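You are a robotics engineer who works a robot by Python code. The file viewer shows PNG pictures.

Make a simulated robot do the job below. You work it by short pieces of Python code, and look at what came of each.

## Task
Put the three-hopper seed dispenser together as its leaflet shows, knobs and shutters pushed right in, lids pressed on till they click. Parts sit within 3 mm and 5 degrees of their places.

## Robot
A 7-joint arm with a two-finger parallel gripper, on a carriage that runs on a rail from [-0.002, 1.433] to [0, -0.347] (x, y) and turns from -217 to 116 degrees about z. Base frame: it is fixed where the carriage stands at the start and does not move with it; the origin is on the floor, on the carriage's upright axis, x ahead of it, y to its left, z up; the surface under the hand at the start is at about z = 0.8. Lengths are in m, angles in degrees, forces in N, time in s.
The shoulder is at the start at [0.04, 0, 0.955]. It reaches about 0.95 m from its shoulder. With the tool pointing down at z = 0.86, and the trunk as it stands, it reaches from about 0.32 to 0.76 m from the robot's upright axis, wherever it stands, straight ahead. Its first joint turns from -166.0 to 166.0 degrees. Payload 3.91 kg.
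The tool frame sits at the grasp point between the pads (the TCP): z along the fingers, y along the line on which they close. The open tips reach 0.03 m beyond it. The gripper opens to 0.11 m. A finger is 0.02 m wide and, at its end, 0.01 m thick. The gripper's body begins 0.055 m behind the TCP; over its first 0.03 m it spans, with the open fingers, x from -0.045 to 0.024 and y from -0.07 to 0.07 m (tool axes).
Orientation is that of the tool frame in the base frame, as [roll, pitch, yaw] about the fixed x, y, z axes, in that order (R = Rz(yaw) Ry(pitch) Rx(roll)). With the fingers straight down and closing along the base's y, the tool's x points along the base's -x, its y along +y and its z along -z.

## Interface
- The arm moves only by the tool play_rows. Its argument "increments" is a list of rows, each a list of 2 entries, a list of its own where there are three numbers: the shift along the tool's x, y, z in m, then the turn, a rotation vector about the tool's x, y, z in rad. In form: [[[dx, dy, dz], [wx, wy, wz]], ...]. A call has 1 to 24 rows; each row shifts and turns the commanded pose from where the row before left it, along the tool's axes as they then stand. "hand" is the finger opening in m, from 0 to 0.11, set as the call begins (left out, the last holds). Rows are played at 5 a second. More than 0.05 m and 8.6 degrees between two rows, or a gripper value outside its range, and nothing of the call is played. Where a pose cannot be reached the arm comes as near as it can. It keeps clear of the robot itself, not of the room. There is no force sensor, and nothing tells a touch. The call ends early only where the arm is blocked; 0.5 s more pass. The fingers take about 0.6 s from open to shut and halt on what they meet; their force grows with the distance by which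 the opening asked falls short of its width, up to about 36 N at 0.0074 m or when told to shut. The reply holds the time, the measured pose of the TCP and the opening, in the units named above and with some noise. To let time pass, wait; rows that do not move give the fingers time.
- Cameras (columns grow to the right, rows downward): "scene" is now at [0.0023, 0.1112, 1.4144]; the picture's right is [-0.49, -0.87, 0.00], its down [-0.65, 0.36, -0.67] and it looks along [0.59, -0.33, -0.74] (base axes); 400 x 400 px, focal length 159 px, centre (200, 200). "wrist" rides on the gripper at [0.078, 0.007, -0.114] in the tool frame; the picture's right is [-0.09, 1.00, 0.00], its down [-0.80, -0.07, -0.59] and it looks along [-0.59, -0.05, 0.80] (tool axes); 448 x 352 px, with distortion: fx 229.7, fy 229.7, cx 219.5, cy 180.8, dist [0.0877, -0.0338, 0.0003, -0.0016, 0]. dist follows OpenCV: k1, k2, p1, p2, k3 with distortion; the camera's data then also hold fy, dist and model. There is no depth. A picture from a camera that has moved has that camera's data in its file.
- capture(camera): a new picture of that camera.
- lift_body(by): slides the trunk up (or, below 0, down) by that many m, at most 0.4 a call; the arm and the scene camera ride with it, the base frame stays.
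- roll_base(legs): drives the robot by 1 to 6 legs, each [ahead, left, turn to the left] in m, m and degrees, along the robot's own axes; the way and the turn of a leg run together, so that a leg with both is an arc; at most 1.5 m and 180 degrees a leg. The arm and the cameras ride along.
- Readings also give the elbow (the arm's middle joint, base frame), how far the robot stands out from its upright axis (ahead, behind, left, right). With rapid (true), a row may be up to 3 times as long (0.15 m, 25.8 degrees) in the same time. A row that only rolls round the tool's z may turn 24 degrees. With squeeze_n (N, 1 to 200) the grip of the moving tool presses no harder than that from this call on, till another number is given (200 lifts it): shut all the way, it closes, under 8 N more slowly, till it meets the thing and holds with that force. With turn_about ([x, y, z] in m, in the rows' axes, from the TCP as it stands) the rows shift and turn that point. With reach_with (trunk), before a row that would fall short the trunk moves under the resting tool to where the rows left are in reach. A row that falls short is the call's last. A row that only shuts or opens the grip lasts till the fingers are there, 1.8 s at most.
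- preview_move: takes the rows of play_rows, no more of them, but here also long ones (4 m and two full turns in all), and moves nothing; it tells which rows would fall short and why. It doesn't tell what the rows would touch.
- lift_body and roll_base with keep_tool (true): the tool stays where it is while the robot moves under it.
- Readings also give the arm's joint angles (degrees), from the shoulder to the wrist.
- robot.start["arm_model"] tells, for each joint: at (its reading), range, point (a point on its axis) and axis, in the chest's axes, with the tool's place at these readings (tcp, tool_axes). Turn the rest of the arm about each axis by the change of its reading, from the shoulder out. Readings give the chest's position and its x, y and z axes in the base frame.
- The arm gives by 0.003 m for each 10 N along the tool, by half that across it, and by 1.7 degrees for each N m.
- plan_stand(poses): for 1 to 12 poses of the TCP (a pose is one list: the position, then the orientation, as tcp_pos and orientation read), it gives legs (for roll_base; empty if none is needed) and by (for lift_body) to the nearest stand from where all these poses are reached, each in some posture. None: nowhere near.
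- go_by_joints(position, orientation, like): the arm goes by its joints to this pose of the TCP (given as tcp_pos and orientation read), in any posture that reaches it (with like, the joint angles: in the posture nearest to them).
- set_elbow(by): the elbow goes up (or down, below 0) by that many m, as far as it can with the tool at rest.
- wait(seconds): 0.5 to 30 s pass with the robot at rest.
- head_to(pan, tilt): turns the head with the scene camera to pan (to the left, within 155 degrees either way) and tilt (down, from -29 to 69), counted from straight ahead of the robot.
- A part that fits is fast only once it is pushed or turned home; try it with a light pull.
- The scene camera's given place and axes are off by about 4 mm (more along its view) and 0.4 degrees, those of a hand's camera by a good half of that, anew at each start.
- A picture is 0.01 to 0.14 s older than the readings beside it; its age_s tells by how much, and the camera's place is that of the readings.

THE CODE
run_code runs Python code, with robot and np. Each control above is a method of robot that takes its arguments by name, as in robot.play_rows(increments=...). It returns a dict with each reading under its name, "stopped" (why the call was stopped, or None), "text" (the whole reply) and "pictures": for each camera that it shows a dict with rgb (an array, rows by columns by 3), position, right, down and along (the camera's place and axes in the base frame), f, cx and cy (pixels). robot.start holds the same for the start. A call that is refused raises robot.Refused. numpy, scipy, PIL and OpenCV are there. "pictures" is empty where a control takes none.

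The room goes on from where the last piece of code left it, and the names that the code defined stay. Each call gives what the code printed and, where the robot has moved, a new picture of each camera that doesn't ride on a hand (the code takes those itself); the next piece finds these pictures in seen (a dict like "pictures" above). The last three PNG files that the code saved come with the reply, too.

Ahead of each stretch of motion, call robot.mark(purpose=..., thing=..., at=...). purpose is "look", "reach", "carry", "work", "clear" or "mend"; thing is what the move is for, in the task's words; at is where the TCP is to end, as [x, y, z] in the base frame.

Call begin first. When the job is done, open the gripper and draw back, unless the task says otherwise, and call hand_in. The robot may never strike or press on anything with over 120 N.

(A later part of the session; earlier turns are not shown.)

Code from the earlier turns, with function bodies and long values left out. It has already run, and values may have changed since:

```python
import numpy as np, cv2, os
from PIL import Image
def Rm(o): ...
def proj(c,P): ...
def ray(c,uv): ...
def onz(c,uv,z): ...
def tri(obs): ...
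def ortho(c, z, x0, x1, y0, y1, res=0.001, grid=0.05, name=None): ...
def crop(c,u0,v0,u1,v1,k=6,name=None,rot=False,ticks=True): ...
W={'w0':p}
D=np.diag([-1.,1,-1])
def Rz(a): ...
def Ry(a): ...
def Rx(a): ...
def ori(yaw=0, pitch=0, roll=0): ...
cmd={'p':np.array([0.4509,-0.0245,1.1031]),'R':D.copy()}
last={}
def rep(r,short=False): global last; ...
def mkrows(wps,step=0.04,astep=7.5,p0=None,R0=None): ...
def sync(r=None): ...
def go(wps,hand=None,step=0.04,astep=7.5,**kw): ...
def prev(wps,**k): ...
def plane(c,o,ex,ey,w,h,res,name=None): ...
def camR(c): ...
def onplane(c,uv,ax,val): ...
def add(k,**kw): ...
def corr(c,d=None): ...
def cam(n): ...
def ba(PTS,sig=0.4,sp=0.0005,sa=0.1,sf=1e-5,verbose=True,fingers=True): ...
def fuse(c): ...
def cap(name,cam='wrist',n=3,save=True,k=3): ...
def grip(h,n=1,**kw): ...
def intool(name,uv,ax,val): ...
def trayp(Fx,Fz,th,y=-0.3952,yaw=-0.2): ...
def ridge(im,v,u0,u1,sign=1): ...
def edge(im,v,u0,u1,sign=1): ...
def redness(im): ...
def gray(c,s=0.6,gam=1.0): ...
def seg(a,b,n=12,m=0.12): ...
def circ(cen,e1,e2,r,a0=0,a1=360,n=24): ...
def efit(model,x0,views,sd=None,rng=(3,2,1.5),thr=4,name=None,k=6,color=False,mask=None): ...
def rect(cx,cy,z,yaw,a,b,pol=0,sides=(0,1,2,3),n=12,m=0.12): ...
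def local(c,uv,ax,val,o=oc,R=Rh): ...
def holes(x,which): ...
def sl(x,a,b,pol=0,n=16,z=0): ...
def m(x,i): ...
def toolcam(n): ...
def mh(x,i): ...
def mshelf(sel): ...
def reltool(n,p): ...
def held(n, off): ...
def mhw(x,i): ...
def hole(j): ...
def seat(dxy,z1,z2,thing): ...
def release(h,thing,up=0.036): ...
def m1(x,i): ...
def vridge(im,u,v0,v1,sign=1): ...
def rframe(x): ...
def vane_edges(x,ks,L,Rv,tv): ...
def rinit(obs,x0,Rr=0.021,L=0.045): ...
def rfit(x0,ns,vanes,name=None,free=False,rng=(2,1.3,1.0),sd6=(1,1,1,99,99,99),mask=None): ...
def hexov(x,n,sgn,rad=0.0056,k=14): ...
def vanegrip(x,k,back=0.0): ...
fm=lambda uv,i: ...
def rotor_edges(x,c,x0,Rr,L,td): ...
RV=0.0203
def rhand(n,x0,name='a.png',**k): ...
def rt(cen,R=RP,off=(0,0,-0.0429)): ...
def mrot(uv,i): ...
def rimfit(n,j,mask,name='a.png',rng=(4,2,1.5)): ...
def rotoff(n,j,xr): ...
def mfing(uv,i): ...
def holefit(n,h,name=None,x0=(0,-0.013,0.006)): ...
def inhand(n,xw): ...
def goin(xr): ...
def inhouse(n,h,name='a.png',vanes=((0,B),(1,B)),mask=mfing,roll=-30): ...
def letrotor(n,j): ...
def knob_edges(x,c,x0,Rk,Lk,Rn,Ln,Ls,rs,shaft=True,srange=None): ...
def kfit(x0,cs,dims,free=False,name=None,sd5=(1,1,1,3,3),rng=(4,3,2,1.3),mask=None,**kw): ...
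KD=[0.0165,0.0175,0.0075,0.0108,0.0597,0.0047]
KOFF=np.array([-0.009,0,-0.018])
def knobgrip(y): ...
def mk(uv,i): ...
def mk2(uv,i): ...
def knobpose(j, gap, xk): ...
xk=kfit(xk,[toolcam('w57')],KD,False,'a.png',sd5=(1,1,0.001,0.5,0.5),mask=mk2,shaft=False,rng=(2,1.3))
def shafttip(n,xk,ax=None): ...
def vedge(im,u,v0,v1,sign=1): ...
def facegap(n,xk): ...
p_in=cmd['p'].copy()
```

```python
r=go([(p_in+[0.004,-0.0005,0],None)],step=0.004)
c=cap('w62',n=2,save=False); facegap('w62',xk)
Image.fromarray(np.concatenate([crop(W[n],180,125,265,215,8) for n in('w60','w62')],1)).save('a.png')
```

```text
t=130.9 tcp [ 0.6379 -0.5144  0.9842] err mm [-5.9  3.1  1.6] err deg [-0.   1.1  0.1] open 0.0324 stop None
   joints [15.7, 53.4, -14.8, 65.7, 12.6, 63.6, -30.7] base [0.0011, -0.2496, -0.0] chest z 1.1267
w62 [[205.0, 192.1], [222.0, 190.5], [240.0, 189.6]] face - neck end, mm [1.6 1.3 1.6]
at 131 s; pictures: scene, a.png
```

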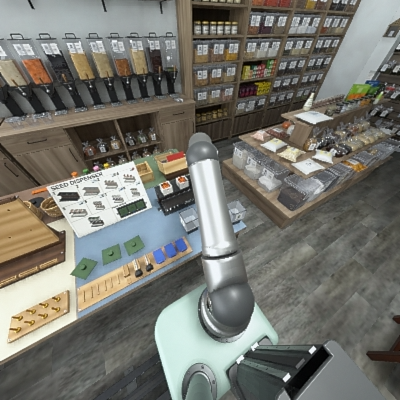

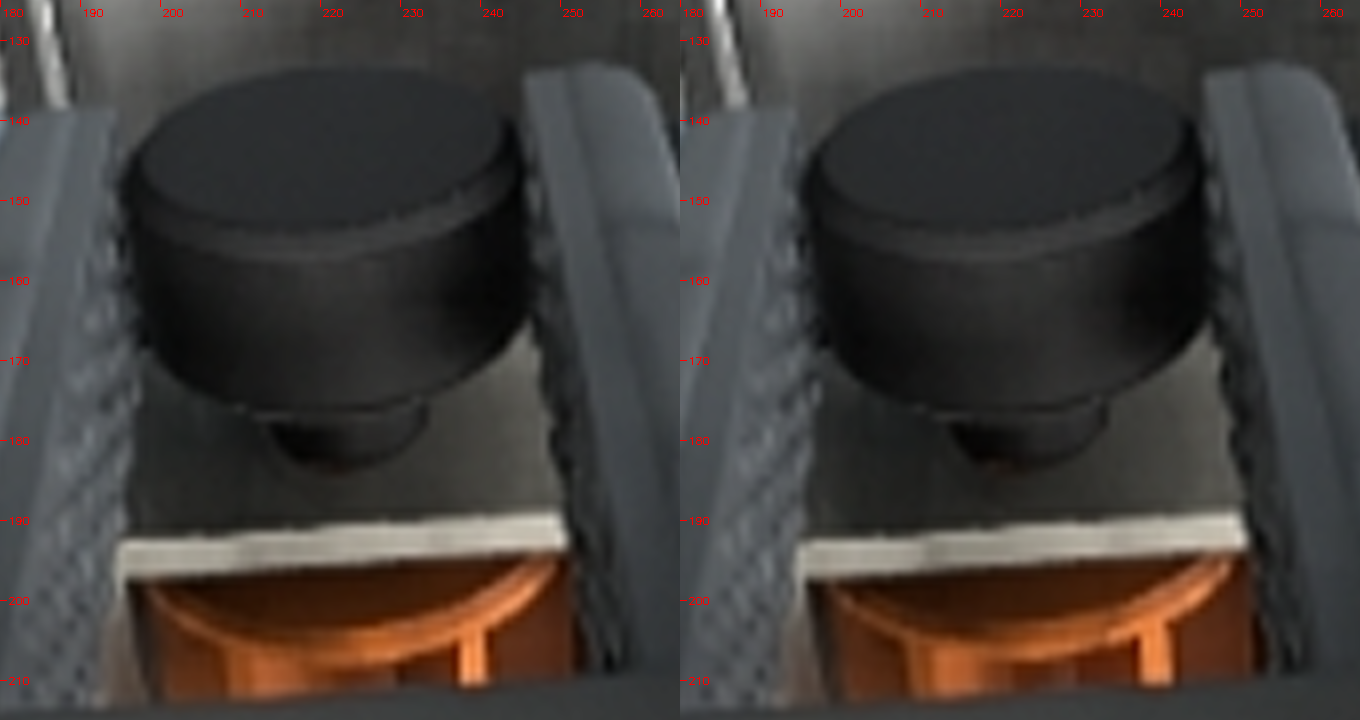

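```python
r=go([([0.6348,cmd['p'][1],cmd['p'][2]],None)],step=0.005)
c=cap('w63',n=1,save=False); facegap('w63',xk)
robot.mark(purpose='clear',thing='knob',at=[0.633,-0.515,1.04])
grip(0.041)
r=go([(cmd['p']+[0,0,0.03],None),(cmd['p']+[0,0.012,0.065],None)])
c=cap('w64',n=3)
```

```text
t=131.7 tcp [ 0.6378 -0.5142  0.9834] err mm [3.  3.3 0.8] err deg [-0.2 -0.   0.2] open 0.0324 stop None
   joints [15.7, 52.2, -14.6, 68.2, 12.9, 61.0, -31.2] base [0.0012, -0.2497, -0.0] chest z 1.1249
w63 [[205.0, 192.1], [222.0, 190.5], [240.0, 189.6]] face - neck end, mm [1.7 1.3 1.6]
t=132.4 tcp [ 0.6378 -0.5141  0.9834] err mm [3.  3.4 0.8] err deg [-0.2 -0.   0.2] open 0.0405 stop None
t=133.4 tcp [ 0.6362 -0.5017  1.0472] err mm [ 1.4  3.8 -0.4] err deg [-0.3 -0.   0.2] open 0.0405 stop None
   joints [14.5, 47.2, -15.1, 66.8, 11.7, 67.3, -29.5] base [0.0012, -0.2496, -0.0] chest z 1.1249
at 133 s; pictures: scene, w64.png
```

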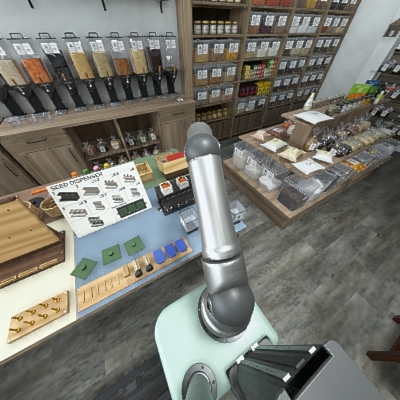

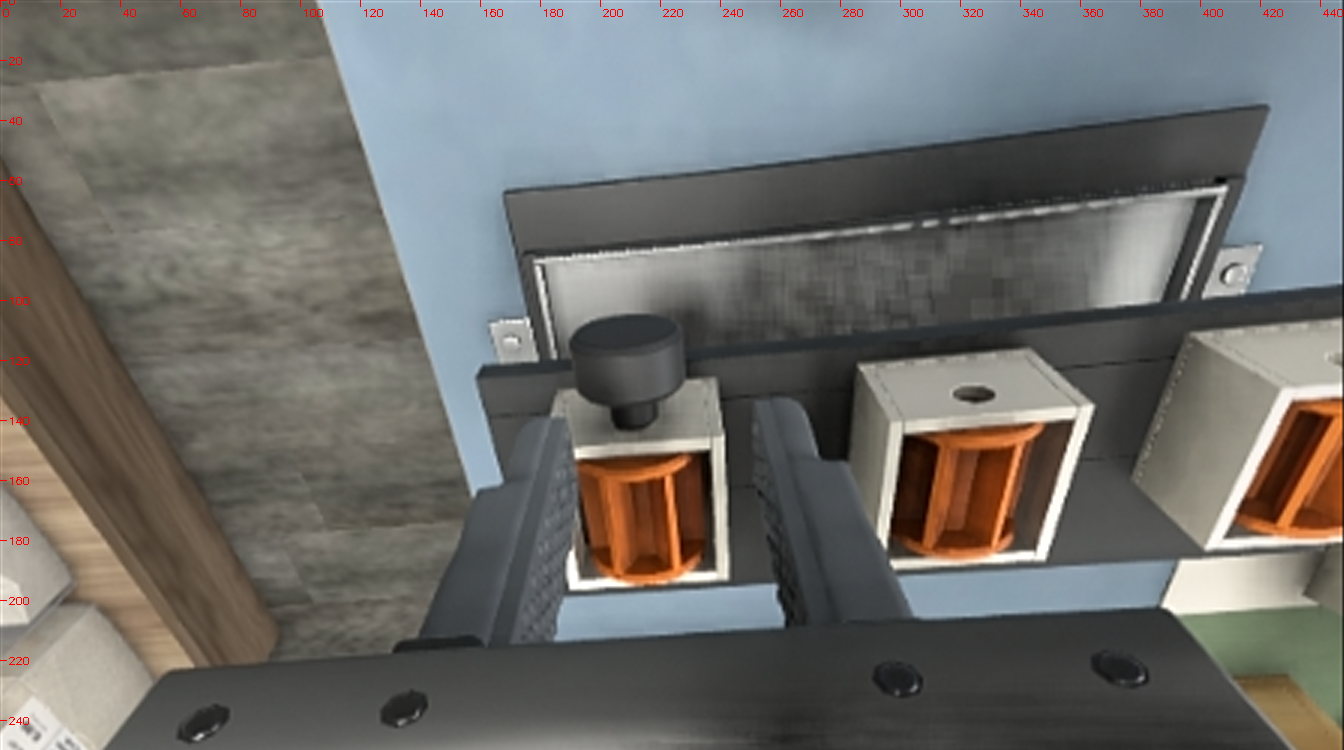

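```python
def mopen(w):
    hw=w/2*1520
    return lambda uv,i: ~((abs(uv[:,0]-221)>hw-3)&(abs(uv[:,0]-221)<hw+20+0.42*(uv[:,1]-135))&(uv[:,1]>131))&(uv[:,1]<207)
mo=mopen(0.0405)
h3=rimfit('w64',2,mo,None); inhouse('w64',h3,'a.png',mask=mo)
k=kfit([h3[0]-0.057,h3[1],h3[2]-0.013,0,0],['w64'],KD,False,'b.png',sd5=(1,1,0.0005,1,1),shaft=False,mask=mo,rng=(3,2,1.3)); print('knob face rel rim',((k[:3]-h3[:3])*1000).round(1))
h2=rimfit('w64',1,mo,None); inhouse('w64',h2,'c.png',mask=mo)
```

```text
fit [0.6863, -0.5136, 0.9781, -0.096] n 112 med px 0.1
fit [0.6863, -0.5136, 0.9646, -30.9953] n 23 med px 0.13
roll -31.0
fit [0.6288, -0.5124, 0.9653, -0.3999, -0.1905, 0.0165, 0.0175, 0.0075, 0.0108, 0.0597, 0.0047] n 69 med px 0.16
knob face rel rim [-57.5   1.2 -12.8]
fit [0.6862, -0.409, 0.9779, 0.1208] n 153 med px 0.09
fit [0.6862, -0.409, 0.9644, -22.3887] n 26 med px 0.08
roll -22.4
at 133 s; pictures: a.png, b.png, c.png
```

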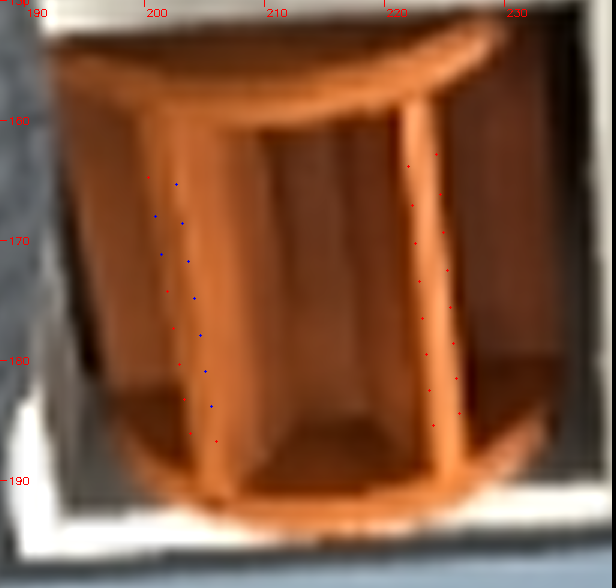

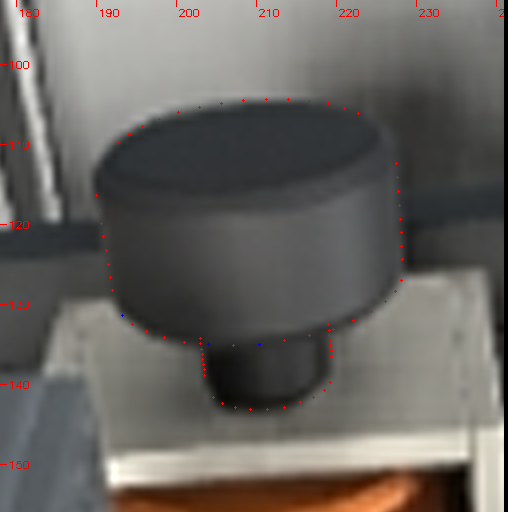

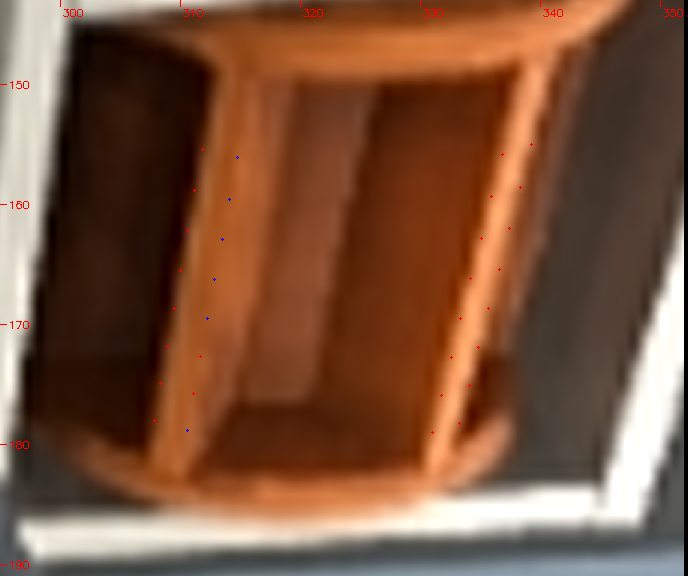

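```python
HC=[np.array([0.686,-0.3060,0.9768]),np.array([0.686,-0.4098,0.9768]),np.array([0.686,-0.5145,0.9768])]
def getknob(y,n1,n2):
    g=knobgrip(y)
    robot.mark(purpose='reach',thing='knob',at=g.tolist())
    go([(g+[0.05,-0.06,0.14],ori(0)),(g+[-0.002,-0.0015,0.04],None,0.035)],hand=0.040,step=0.048)
    cap(n1,n=3,save=False)
    xk=kfit([*reltool(n1,[0.3375,y,0.8335]),0,0],[toolcam(n1)],KD,False,'b.png',sd5=(1,1,0.002,0.3,0.3),mask=mk,shaft=False,rng=(4,3,2,1.3))
    dlt=xk[:3]-KOFF
    assert np.abs(dlt[:2]).max()<0.005
    go([(cmd['p']+[dlt[0],dlt[1],-0.012],None),(cmd['p']+dlt,None)],step=0.014)
    cap(n2,n=3,save=False)
    return kfit([*KOFF,0,0],[toolcam(n2)],KD,False,'a.png',sd5=(1,1,0.003,0.3,0.3),mask=mk,shaft=False)
xk=getknob(-0.0202,'w65','w66')
print('knob in hand by world estimate',reltool('w66',[0.3375,-0.0202,0.8335]))
```

```text
t=136.9 tcp [ 0.3431 -0.0212  0.8889] err mm [-1.4  0.5 -2.6] err deg [-0.3 -0.   0.2] open 0.0405 stop None
   joints [-43.1, 32.8, -6.4, 129.6, 10.4, 18.2, 27.7] base [0.0012, -0.2497, -0.0] chest z 1.1253
fit [-0.0083, 0.0004, -0.0539, 0.0311, 0.0278, 0.0165, 0.0175, 0.0075, 0.0108, 0.0597, 0.0047] n 59 med px 0.16
t=137.9 tcp [ 0.3461 -0.0205  0.8526] err mm [ 0.9  0.8 -3. ] err deg [-0.3 -0.   0.2] open 0.0405 stop None
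   joints [-41.4, 38.4, -4.5, 128.5, 11.3, 13.6, 26.8] base [0.0012, -0.2496, -0.0] chest z 1.1253
fit [-0.0098, -0.0008, -0.0195, 0.0024, -0.0459, 0.0165, 0.0175, 0.0075, 0.0108, 0.0597, 0.0047] n 55 med px 0.11
knob in hand by world estimate [-0.00839305 -0.00037976 -0.01958737]
at 138 s; pictures: scene, b.png, a.png
```

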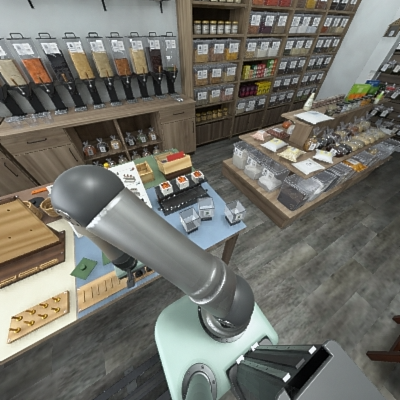

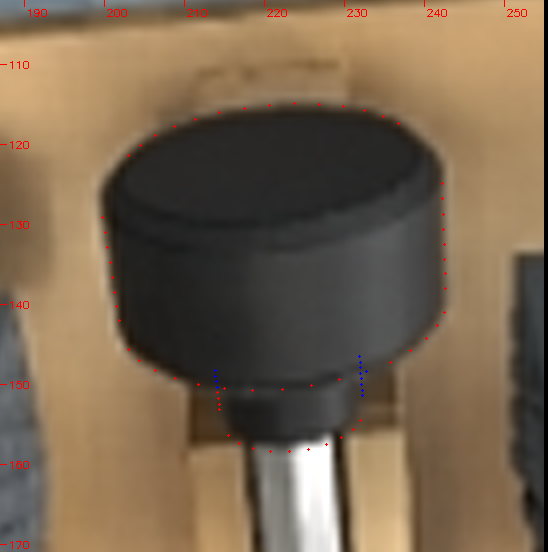

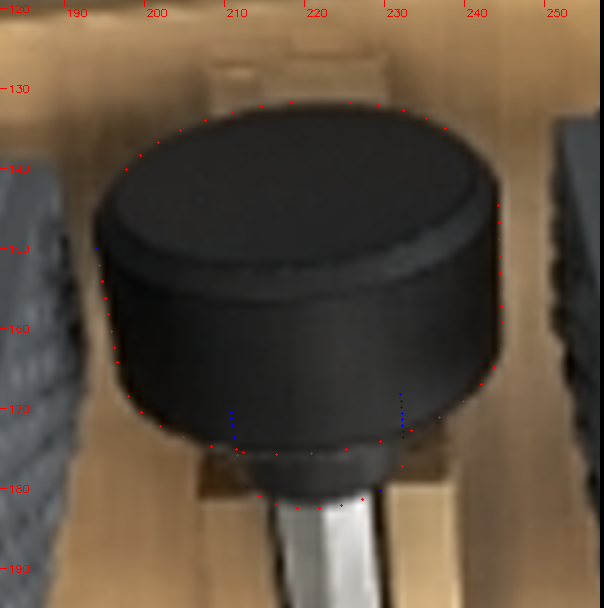

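```python
Rpick=W['w66']['Rf']
grip(0.0)
xk[1]=0
def knobpose(j,gap,xk,roll=0):
    R=Rx(roll)@D
    return (np.array([HC[j][0]-0.028-gap-0.088,HC[j][1],HC[j][2]-0.013])-R@D@xk[:3],R)
def carryknob(j,roll,n):
    t,R=knobpose(j,0.008,xk,roll)
    robot.mark(purpose='carry',thing='knob',at=knobpose(j,-0.06,xk)[0].tolist())
    go([(cmd['p']+[0,0,0.045],None),([0.43,-0.19,1.0],None),(t+[-0.02,0.03,0.012],R),(t+[-0.002,-0.002,0.0005],None,0.02)],step=0.048)
    cap(n,n=3,save=False)
    x=kfit(xk,[toolcam(n)],KD,False,'a.png',sd5=(1,1,0.001,0.5,0.5),mask=mk2,shaft=False,rng=(2,1.3))
    tp,axw=shafttip(n,xk); e_=HC[j]+[-0.028,0,-0.013]-tp; print('hole - tip mm',(e_*1000).round(1),axw.round(4)); return e_
e_=carryknob(1,5,'w67')
```

```text
t=138.5 tcp [ 0.3461 -0.0205  0.8526] err mm [ 0.9  0.8 -3. ] err deg [-0.2 -0.   0.2] open 0.0324 stop None
t=141.6 tcp [ 0.5718 -0.4122  0.9833] err mm [ 2.   1.3 -0.4] err deg [-0.1 -0.   0.3] open 0.0324 stop None
   joints [10.9, 39.3, -10.6, 92.7, 14.5, 51.2, -29.0] base [0.0012, -0.2496, -0.0] chest z 1.1253
fit [-0.0101, 0.0, -0.0186, -0.2317, 1.0647, 0.0165, 0.0175, 0.0075, 0.0108, 0.0597, 0.0047] n 40 med px 0.25
hole - tip mm [ 7.5  0.1 -0.2] [ 1.      0.003  -0.0015]
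at 142 s; pictures: scene, a.png
```

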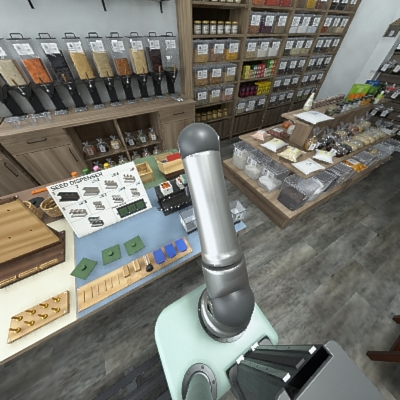

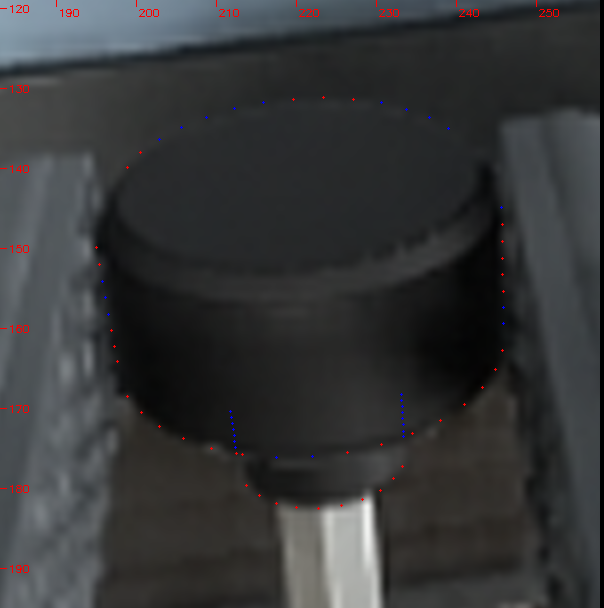

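```python
def feed(e_,n):
    lag0=last['tcp_pos'][0]-cmd['p'][0]
    go([(cmd['p']+[e_[0]+0.015,e_[1]-0.0004,e_[2]-0.0006],None)],step=0.004)
    lag=lag0-(last['tcp_pos'][0]-cmd['p'][0]); print('lag',lag)
    if lag>0.002: return False
    robot.mark(purpose='work',thing='knob',at=(cmd['p']+[0.045,0,0]).tolist())
    go([(cmd['p']+[0.034,0,0],None,0.006),(cmd['p']+[0.0475,0,0],None,0.004)])
    cap(n,n=2,save=False); facegap(n,xk); return True
feed(e_,'w68')
Image.fromarray(np.concatenate([crop(W[n],180,125,265,215,8) for n in('w63','w68')],1)).save('a.png')
```

```text
t=143.0 tcp [ 0.5958 -0.4124  0.9832] err mm [3.5 1.4 0.3] err deg [-0.1  0.1  0.3] open 0.0324 stop None
   joints [10.6, 42.0, -10.5, 87.5, 14.4, 53.6, -27.8] base [0.0011, -0.2496, -0.0] chest z 1.1253
lag -0.0014978158802511077
t=145.3 tcp [ 0.6381 -0.411   0.9839] err mm [-1.7  2.8  1. ] err deg [-0.   0.9  0.3] open 0.0324 stop None
   joints [10.2, 48.2, -10.3, 75.4, 14.0, 60.0, -24.9] base [0.0011, -0.2496, -0.0] chest z 1.1252
w68 [[205.0, 192.1], [222.0, 189.7], [240.0, 187.5]] face - neck end, mm [2.5 1.4 0.6]
at 145 s; pictures: scene, a.png
```

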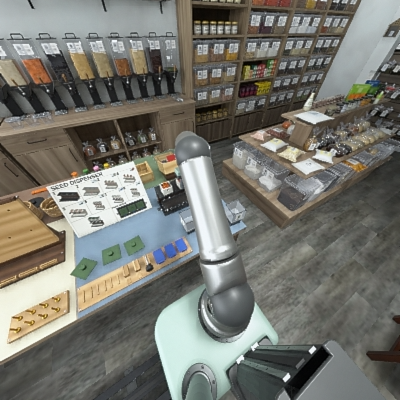

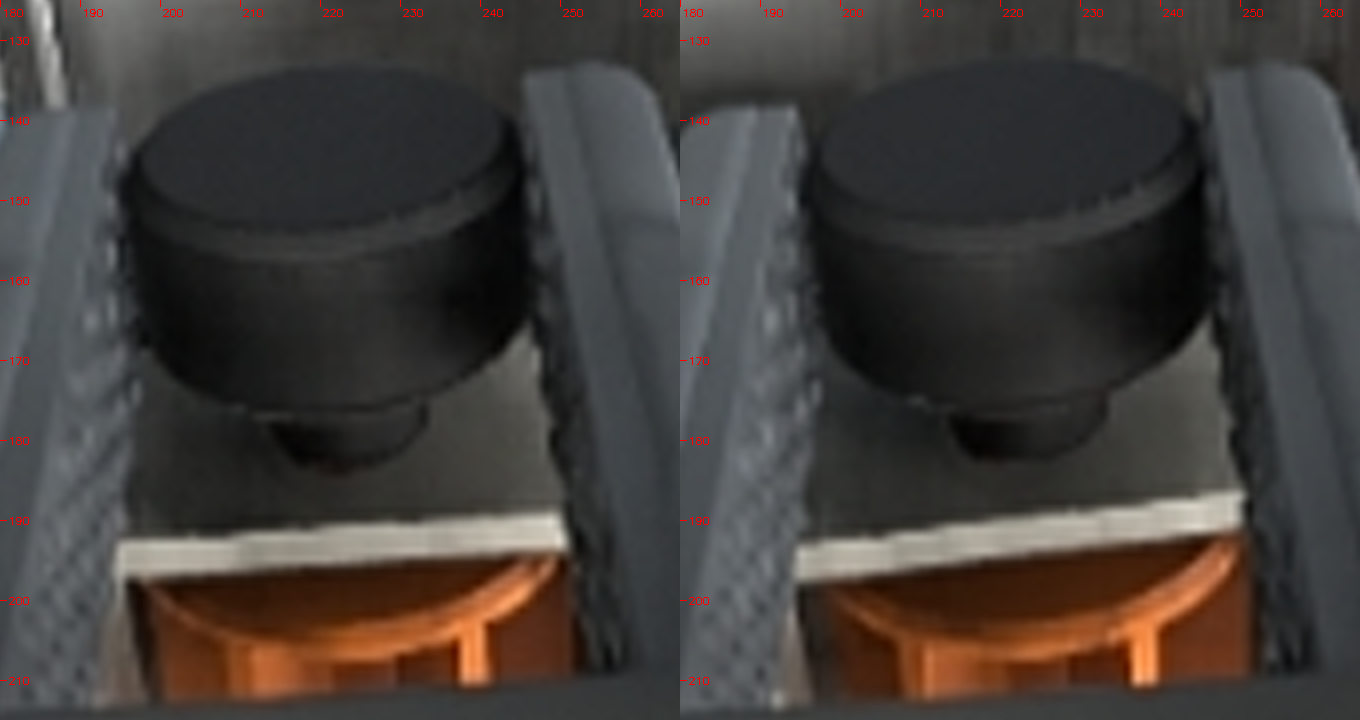

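```python
axisp=cmd['p']+cmd['R']@D@np.array([0,0,xk[2]]); axisp[0]=0.6355
def rollto(a,ax=None):
    R=Rx(a)@D; return (axisp-R@D@np.array([0,0,xk[2]]),R)
def vaneroll(n,j,x0=-28,name=None):
    # rotor angle in the world from the front ends of the two top vanes, axis = the held shaft
    c=W[n]; o=held(n,[xk[0]+0.0575,0,xk[2]-0.0003]); im=c['rgb']; out=[]
    for k,a0 in ((0,x0),(1,x0+60)):
        q=proj(cam(n),o+Rx(a0)@[-0.0165,0,RV])[0]; v=int(min(round(q[1]),208))
        u=(edge(im,v,int(q[0])-7,int(q[0])+3,1)+edge(im,v,int(q[0])-2,int(q[0])+8,-1))/2
        A=np.arange(a0-20,a0+20,0.1); U=[]
        for a in A:
            e2=proj(cam(n),[o+Rx(a)@[-0.018,0,RV],o+Rx(a)@[-0.010,0,RV]]); U.append(np.interp(v,e2[:,1],e2[:,0]) if e2[0,1]<v<e2[1,1] else e2[0,0]+(v-e2[0,1])*(e2[1,0]-e2[0,0])/(e2[1,1]-e2[0,1]))
        out.append(A[np.argmin(np.abs(np.array(U)-u))]-60*k)
    print(n,'rotor roll',np.round(out,1)); return out
vaneroll('w68',1,-24)
go([rollto(5),rollto(-9)],astep=4)
cap('w69',n=3,save=False); vaneroll('w69',1,-28)
Image.fromarray(np.concatenate([crop(W[n],180,125,265,215,8) for n in('w68','w69')],1)).save('a.png')
```

```text
w68 rotor roll [-21. -23.]
t=146.7 tcp [ 0.638  -0.4063  0.9832] err mm [2.5 2.8 0.4] err deg [-0.2  0.2  0. ] open 0.0324 stop None
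   joints [0.2, 46.8, -18.0, 80.3, 5.1, 52.6, -15.6] base [0.0012, -0.2496, -0.0] chest z 1.125
w69 rotor roll [-22.8 -30.2]
at 147 s; pictures: scene, a.png
```

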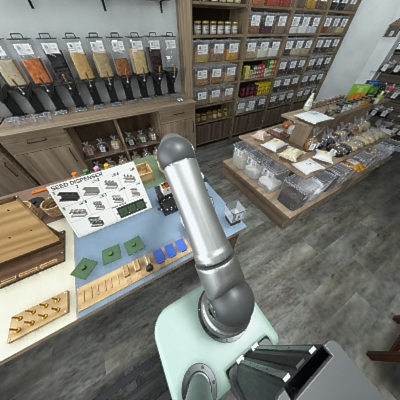

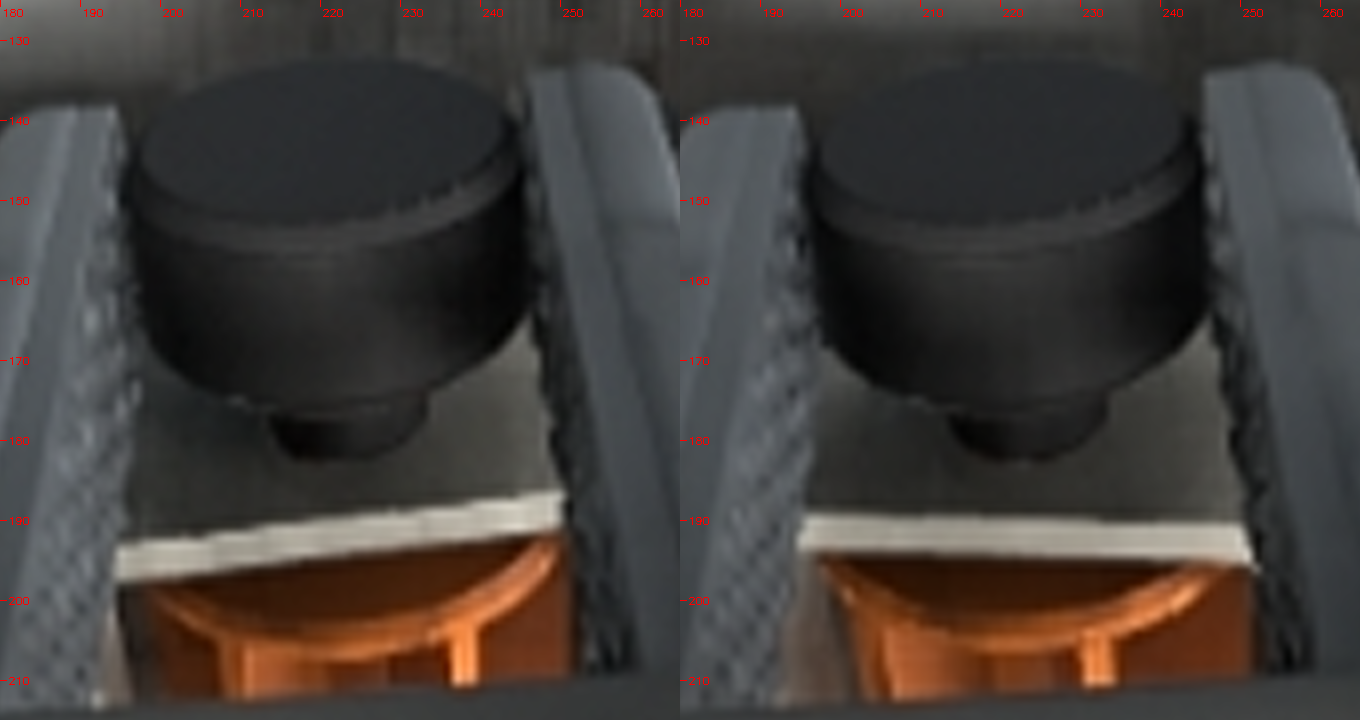

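```python
go([rollto(-17)],astep=4)
cap('w70',n=3,save=False); vaneroll('w70',1,-26)
Image.fromarray(np.concatenate([crop(W[n],180,125,265,215,8) for n in('w69','w70')],1)).save('a.png')
```

```text
t=147.5 tcp [ 0.6377 -0.4031  0.9827] err mm [2.2 3.3 0.5] err deg [-0.1 -0.1  0.3] open 0.0324 stop None
   joints [-5.9, 47.3, -22.9, 82.4, -0.3, 49.6, -9.9] base [0.0012, -0.2496, -0.0] chest z 1.125
w70 rotor roll [-24.2 -24.7]
at 147 s; pictures: scene, a.png
```

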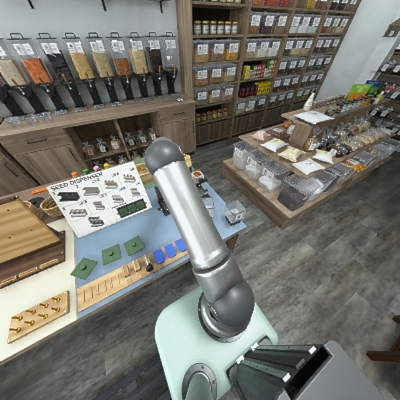

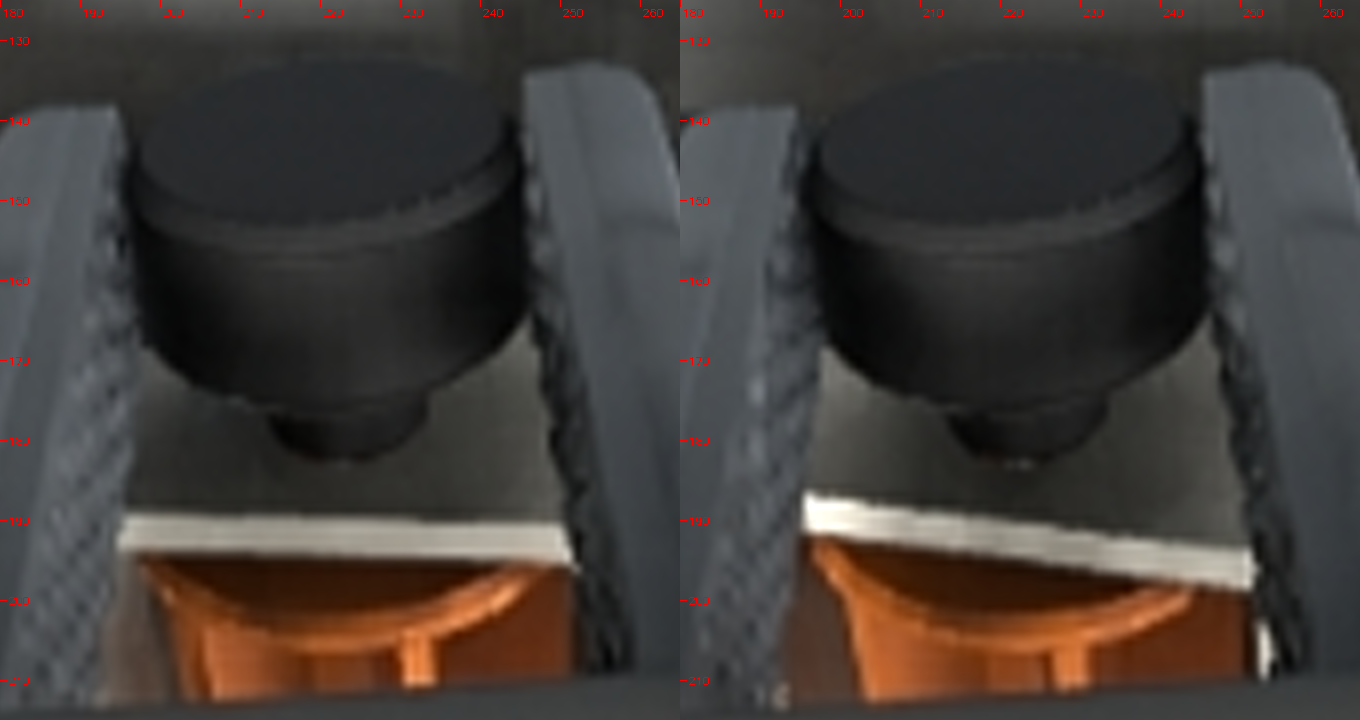

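```python
go([rollto(0)],astep=6)
cap('w71',n=2,save=False); facegap('w71',xk); vaneroll('w71',1,-24)
grip(0.041)
robot.mark(purpose='mend',thing='rotor',at=[0.686,HC[1][1]+0.0235,1.004])
go([(cmd['p']+[0,0,0.036],None),([0.684,HC[1][1]+0.0235-0.002,1.018],None)],step=0.03)
c=cap('w72',n=3)
h=rimfit('w72',1,mo,None); xr=inhouse('w72',h,'a.png',mask=mo,roll=-24); print(reltool('w72',xr[:3]))
```

```text
t=148.6 tcp [ 0.6378 -0.4085  0.9824] err mm [ 2.3  3.6 -0.6] err deg [0.1 0.1 0.2] open 0.0324 stop None
   joints [7.1, 46.9, -12.3, 78.2, 10.7, 56.1, -21.9] base [0.0012, -0.2496, -0.0] chest z 1.125
w71 [[205.0, 191.2], [222.0, 189.9], [240.0, 188.9]] face - neck end, mm [1.7 1.6 1.8]
w71 rotor roll [-23.3 -27.6]
t=149.1 tcp [ 0.6379 -0.4088  0.9822] err mm [ 2.4  3.3 -0.8] err deg [0.2 0.1 0.2] open 0.0405 stop None
t=150.4 tcp [ 0.6858 -0.3848  1.0174] err mm [ 1.8  3.5 -0.6] err deg [0.1 0.1 0.2] open 0.0405 stop None
   joints [5.4, 51.1, -12.0, 64.0, 10.2, 66.0, -17.4] base [0.0011, -0.2496, -0.0] chest z 1.125
fit [0.6852, -0.4099, 0.977, -0.0011] n 129 med px 0.14
fit [0.6852, -0.4099, 0.9635, -23.6641] n 21 med px 0.12
roll -23.7
[-0.00047306 -0.02487326 -0.05393265]
at 150 s; pictures: scene, w72.png, a.png
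```

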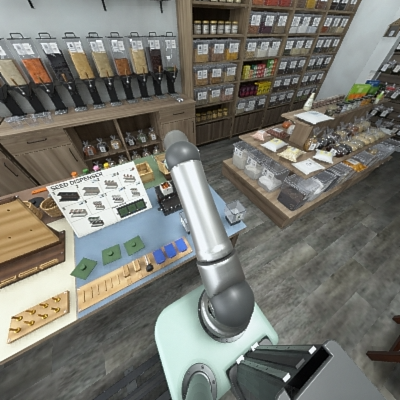

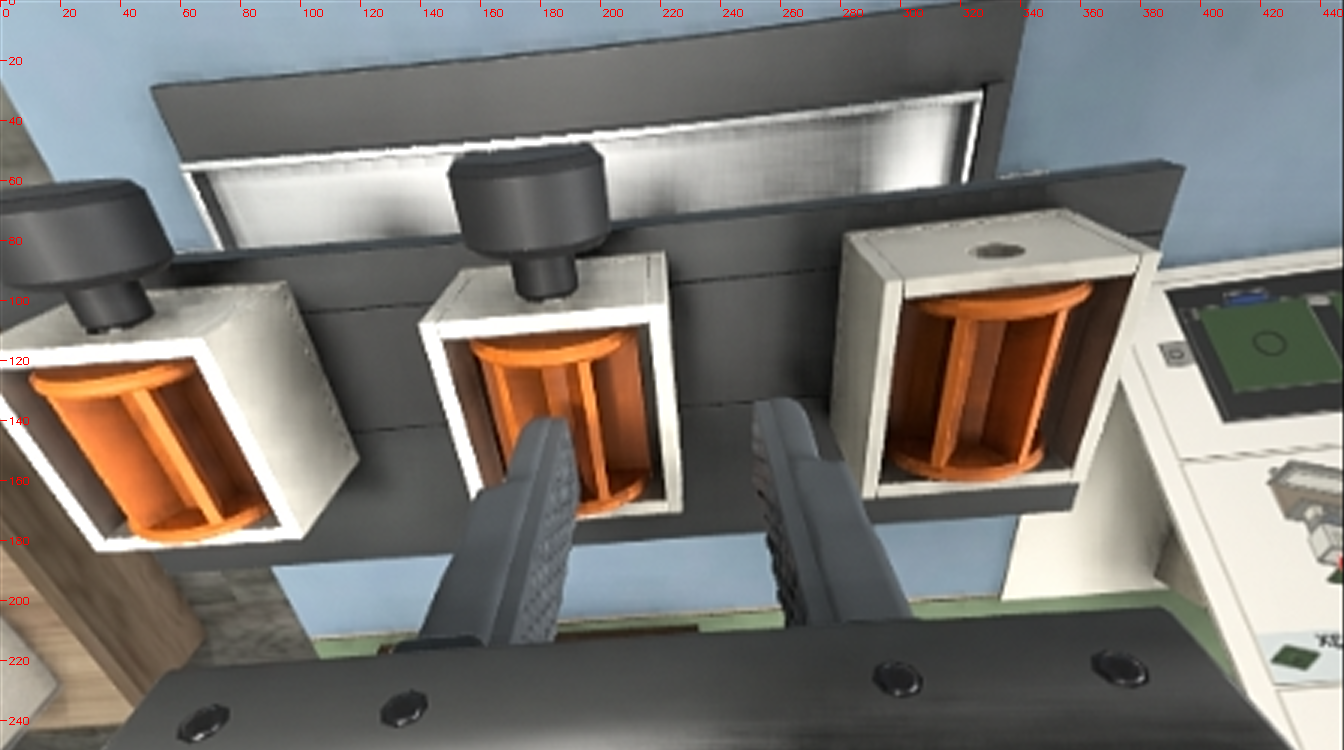

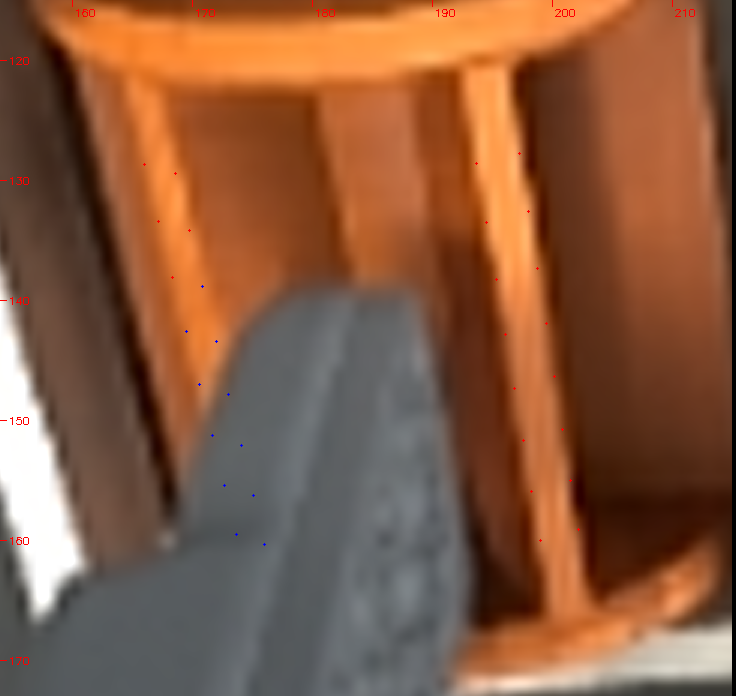

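```python
c=cap('w72',n=10,save=False)
Image.fromarray(np.concatenate([crop(W['w72'],160,75,205,120,16),crop(W['w72'],15,85,60,130,16)],1)).save('a.png')
h=rimfit('w72',1,mo,None)
c=cam('w72')
print('neck end top',onz(c,[(181,99.3)],h[2]-0.013+0.0075)[0]-h[:3])
k=kfit([h[0]-0.057,h[1],h[2]-0.013,0,0],['w72'],KD,True,'b.png',sd5=(1,1,0.0003,1,1),shaft=False,rng=(3,2,1.3)); print('knob face rel rim',((k[:3]-h[:3])*1000).round(1))
```

```text
fit [0.6853, -0.4099, 0.977, -0.0064] n 129 med px 0.12
neck end top [-2.96694179e-02 -7.55611061e-06 -5.50000000e-03]
fit [0.626, -0.4095, 0.964, -0.1227, -4.3746, 0.0164, 0.02, 0.0073, 0.0104, 0.0597, 0.0047] n 70 med px 0.12
knob face rel rim [-59.2   0.4 -13. ]
at 150 s; pictures: a.png, b.png
```

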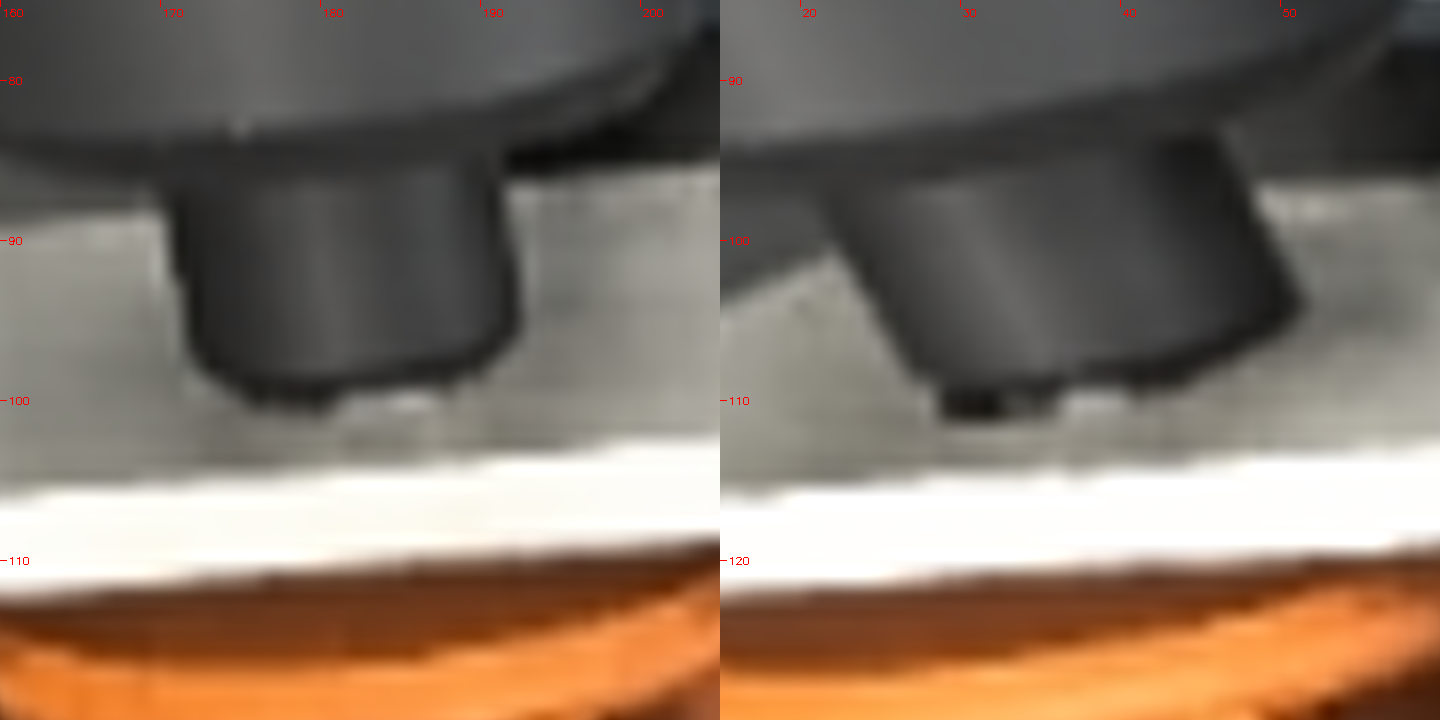

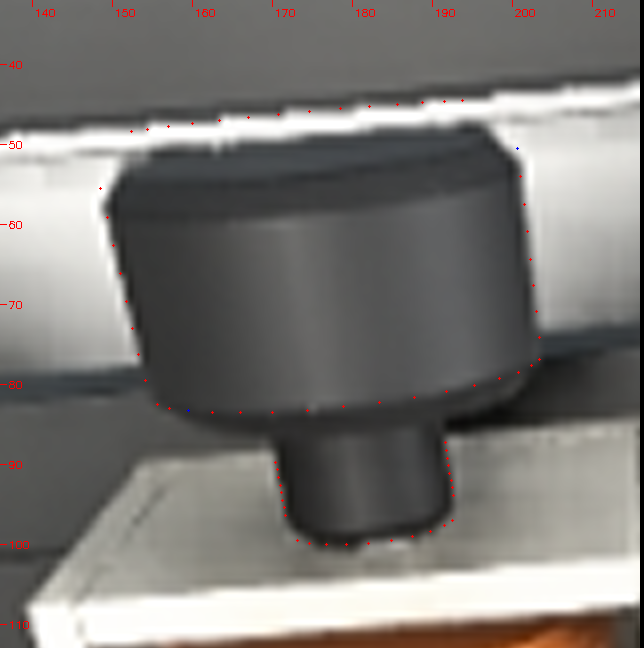

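```python
go([(cmd['p']+[0,-0.0015,-0.004],None),(cmd['p']+[0,-0.0015,-0.0125],None)],step=0.005)
c=cap('w73',n=3,save=False)
h=rimfit('w73',1,mo,None); xr=inhouse('w73',h,'a.png',mask=mo,roll=-24); rel=reltool('w73',xr[:3]); print(rel)
```

```text
t=151.3 tcp [ 0.6867 -0.3859  1.0042] err mm [ 2.7  3.9 -1.3] err deg [0.1 0.1 0.2] open 0.0405 stop None
   joints [5.6, 51.9, -11.8, 64.4, 10.3, 64.7, -17.7] base [0.0012, -0.2496, -0.0] chest z 1.125
fit [0.6862, -0.4099, 0.9757, -0.0004] n 128 med px 0.11
fit [0.6862, -0.4099, 0.9622, -23.87] n 19 med px 0.14
roll -23.9
[-0.00079519 -0.02355752 -0.04289391]
at 151 s; pictures: scene, a.png
```

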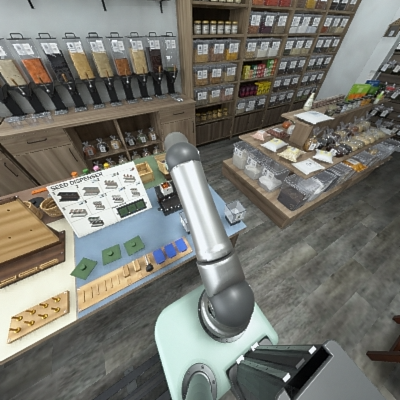

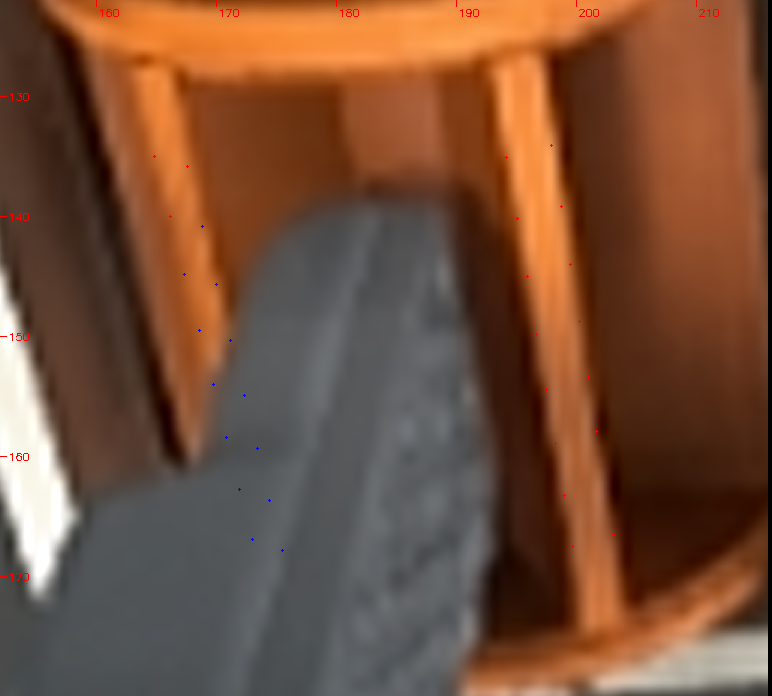

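```python
grip(0.0315,1,squeeze_n=3)
c=cap('w74',n=3,save=False); mo2=mopen(0.0315)
h=rimfit('w74',1,mo2,None); xr=inhouse('w74',h,'a.png',mask=mo2,roll=-29); rel=reltool('w74',xr[:3]); print(rel)
```

```text
t=152.2 tcp [ 0.6866 -0.3859  1.0044] err mm [ 2.6  3.9 -1.1] err deg [0.1 0.1 0.2] open 0.03 stop None
fit [0.6861, -0.4101, 0.9768, -0.0042] n 133 med px 0.08
fit [0.6861, -0.4101, 0.9633, -30.2109] n 19 med px 0.1
roll -30.2
[-0.00086159 -0.02371926 -0.04195471]
at 152 s; pictures: scene, a.png
```

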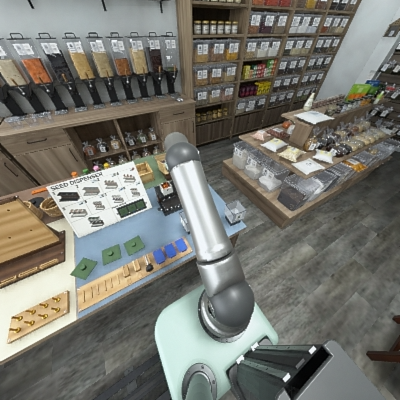

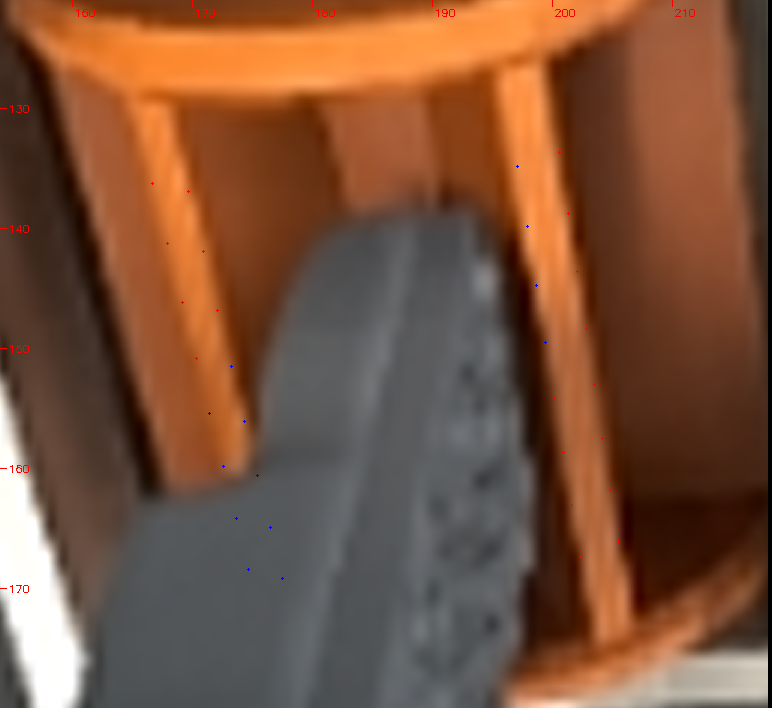

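```python
robot.mark(purpose='clear',thing='rotor',at=(cmd['p']+[-0.005,0,0.03]).tolist())
grip(0.037,1,squeeze_n=200)
go([(cmd['p']+[0,0,0.012],None,0.012),(cmd['p']+[-0.005,0,0.03],None)])
c=cap('w75',n=3,save=False); mo2=mopen(0.037)
for j in (0,1,2):
    h=rimfit('w75',j,mo2,None); inhouse('w75',h,'abc'[j]+'.png',mask=mo2,roll=-29)
```

```text
t=152.8 tcp [ 0.6866 -0.3859  1.0044] err mm [ 2.6  3.9 -1.1] err deg [0.1 0.1 0.2] open 0.0371 stop None
t=153.7 tcp [ 0.6824 -0.3857  1.0355] err mm [3.4 4.1 0. ] err deg [0.2 0.1 0.2] open 0.0371 stop None
   joints [5.5, 49.4, -12.0, 64.2, 9.9, 67.4, -17.5] base [0.0012, -0.2496, -0.0] chest z 1.125
fit [0.6861, -0.3052, 0.9758, -0.0184] n 160 med px 0.11
fit [0.6861, -0.3053, 0.9623, -25.4222] n 24 med px 0.08
roll -25.4
fit [0.6862, -0.4091, 0.9761, 0.0291] n 128 med px 0.11
fit [0.6862, -0.4091, 0.9626, -34.8588] n 20 med px 0.21
roll -34.9
fit [0.6862, -0.5135, 0.976, -0.0443] n 152 med px 0.21
fit [0.6862, -0.5133, 0.9624, -31.2931] n 24 med px 0.19
roll -31.3
at 154 s; pictures: scene, a.png, b.png, c.png
```

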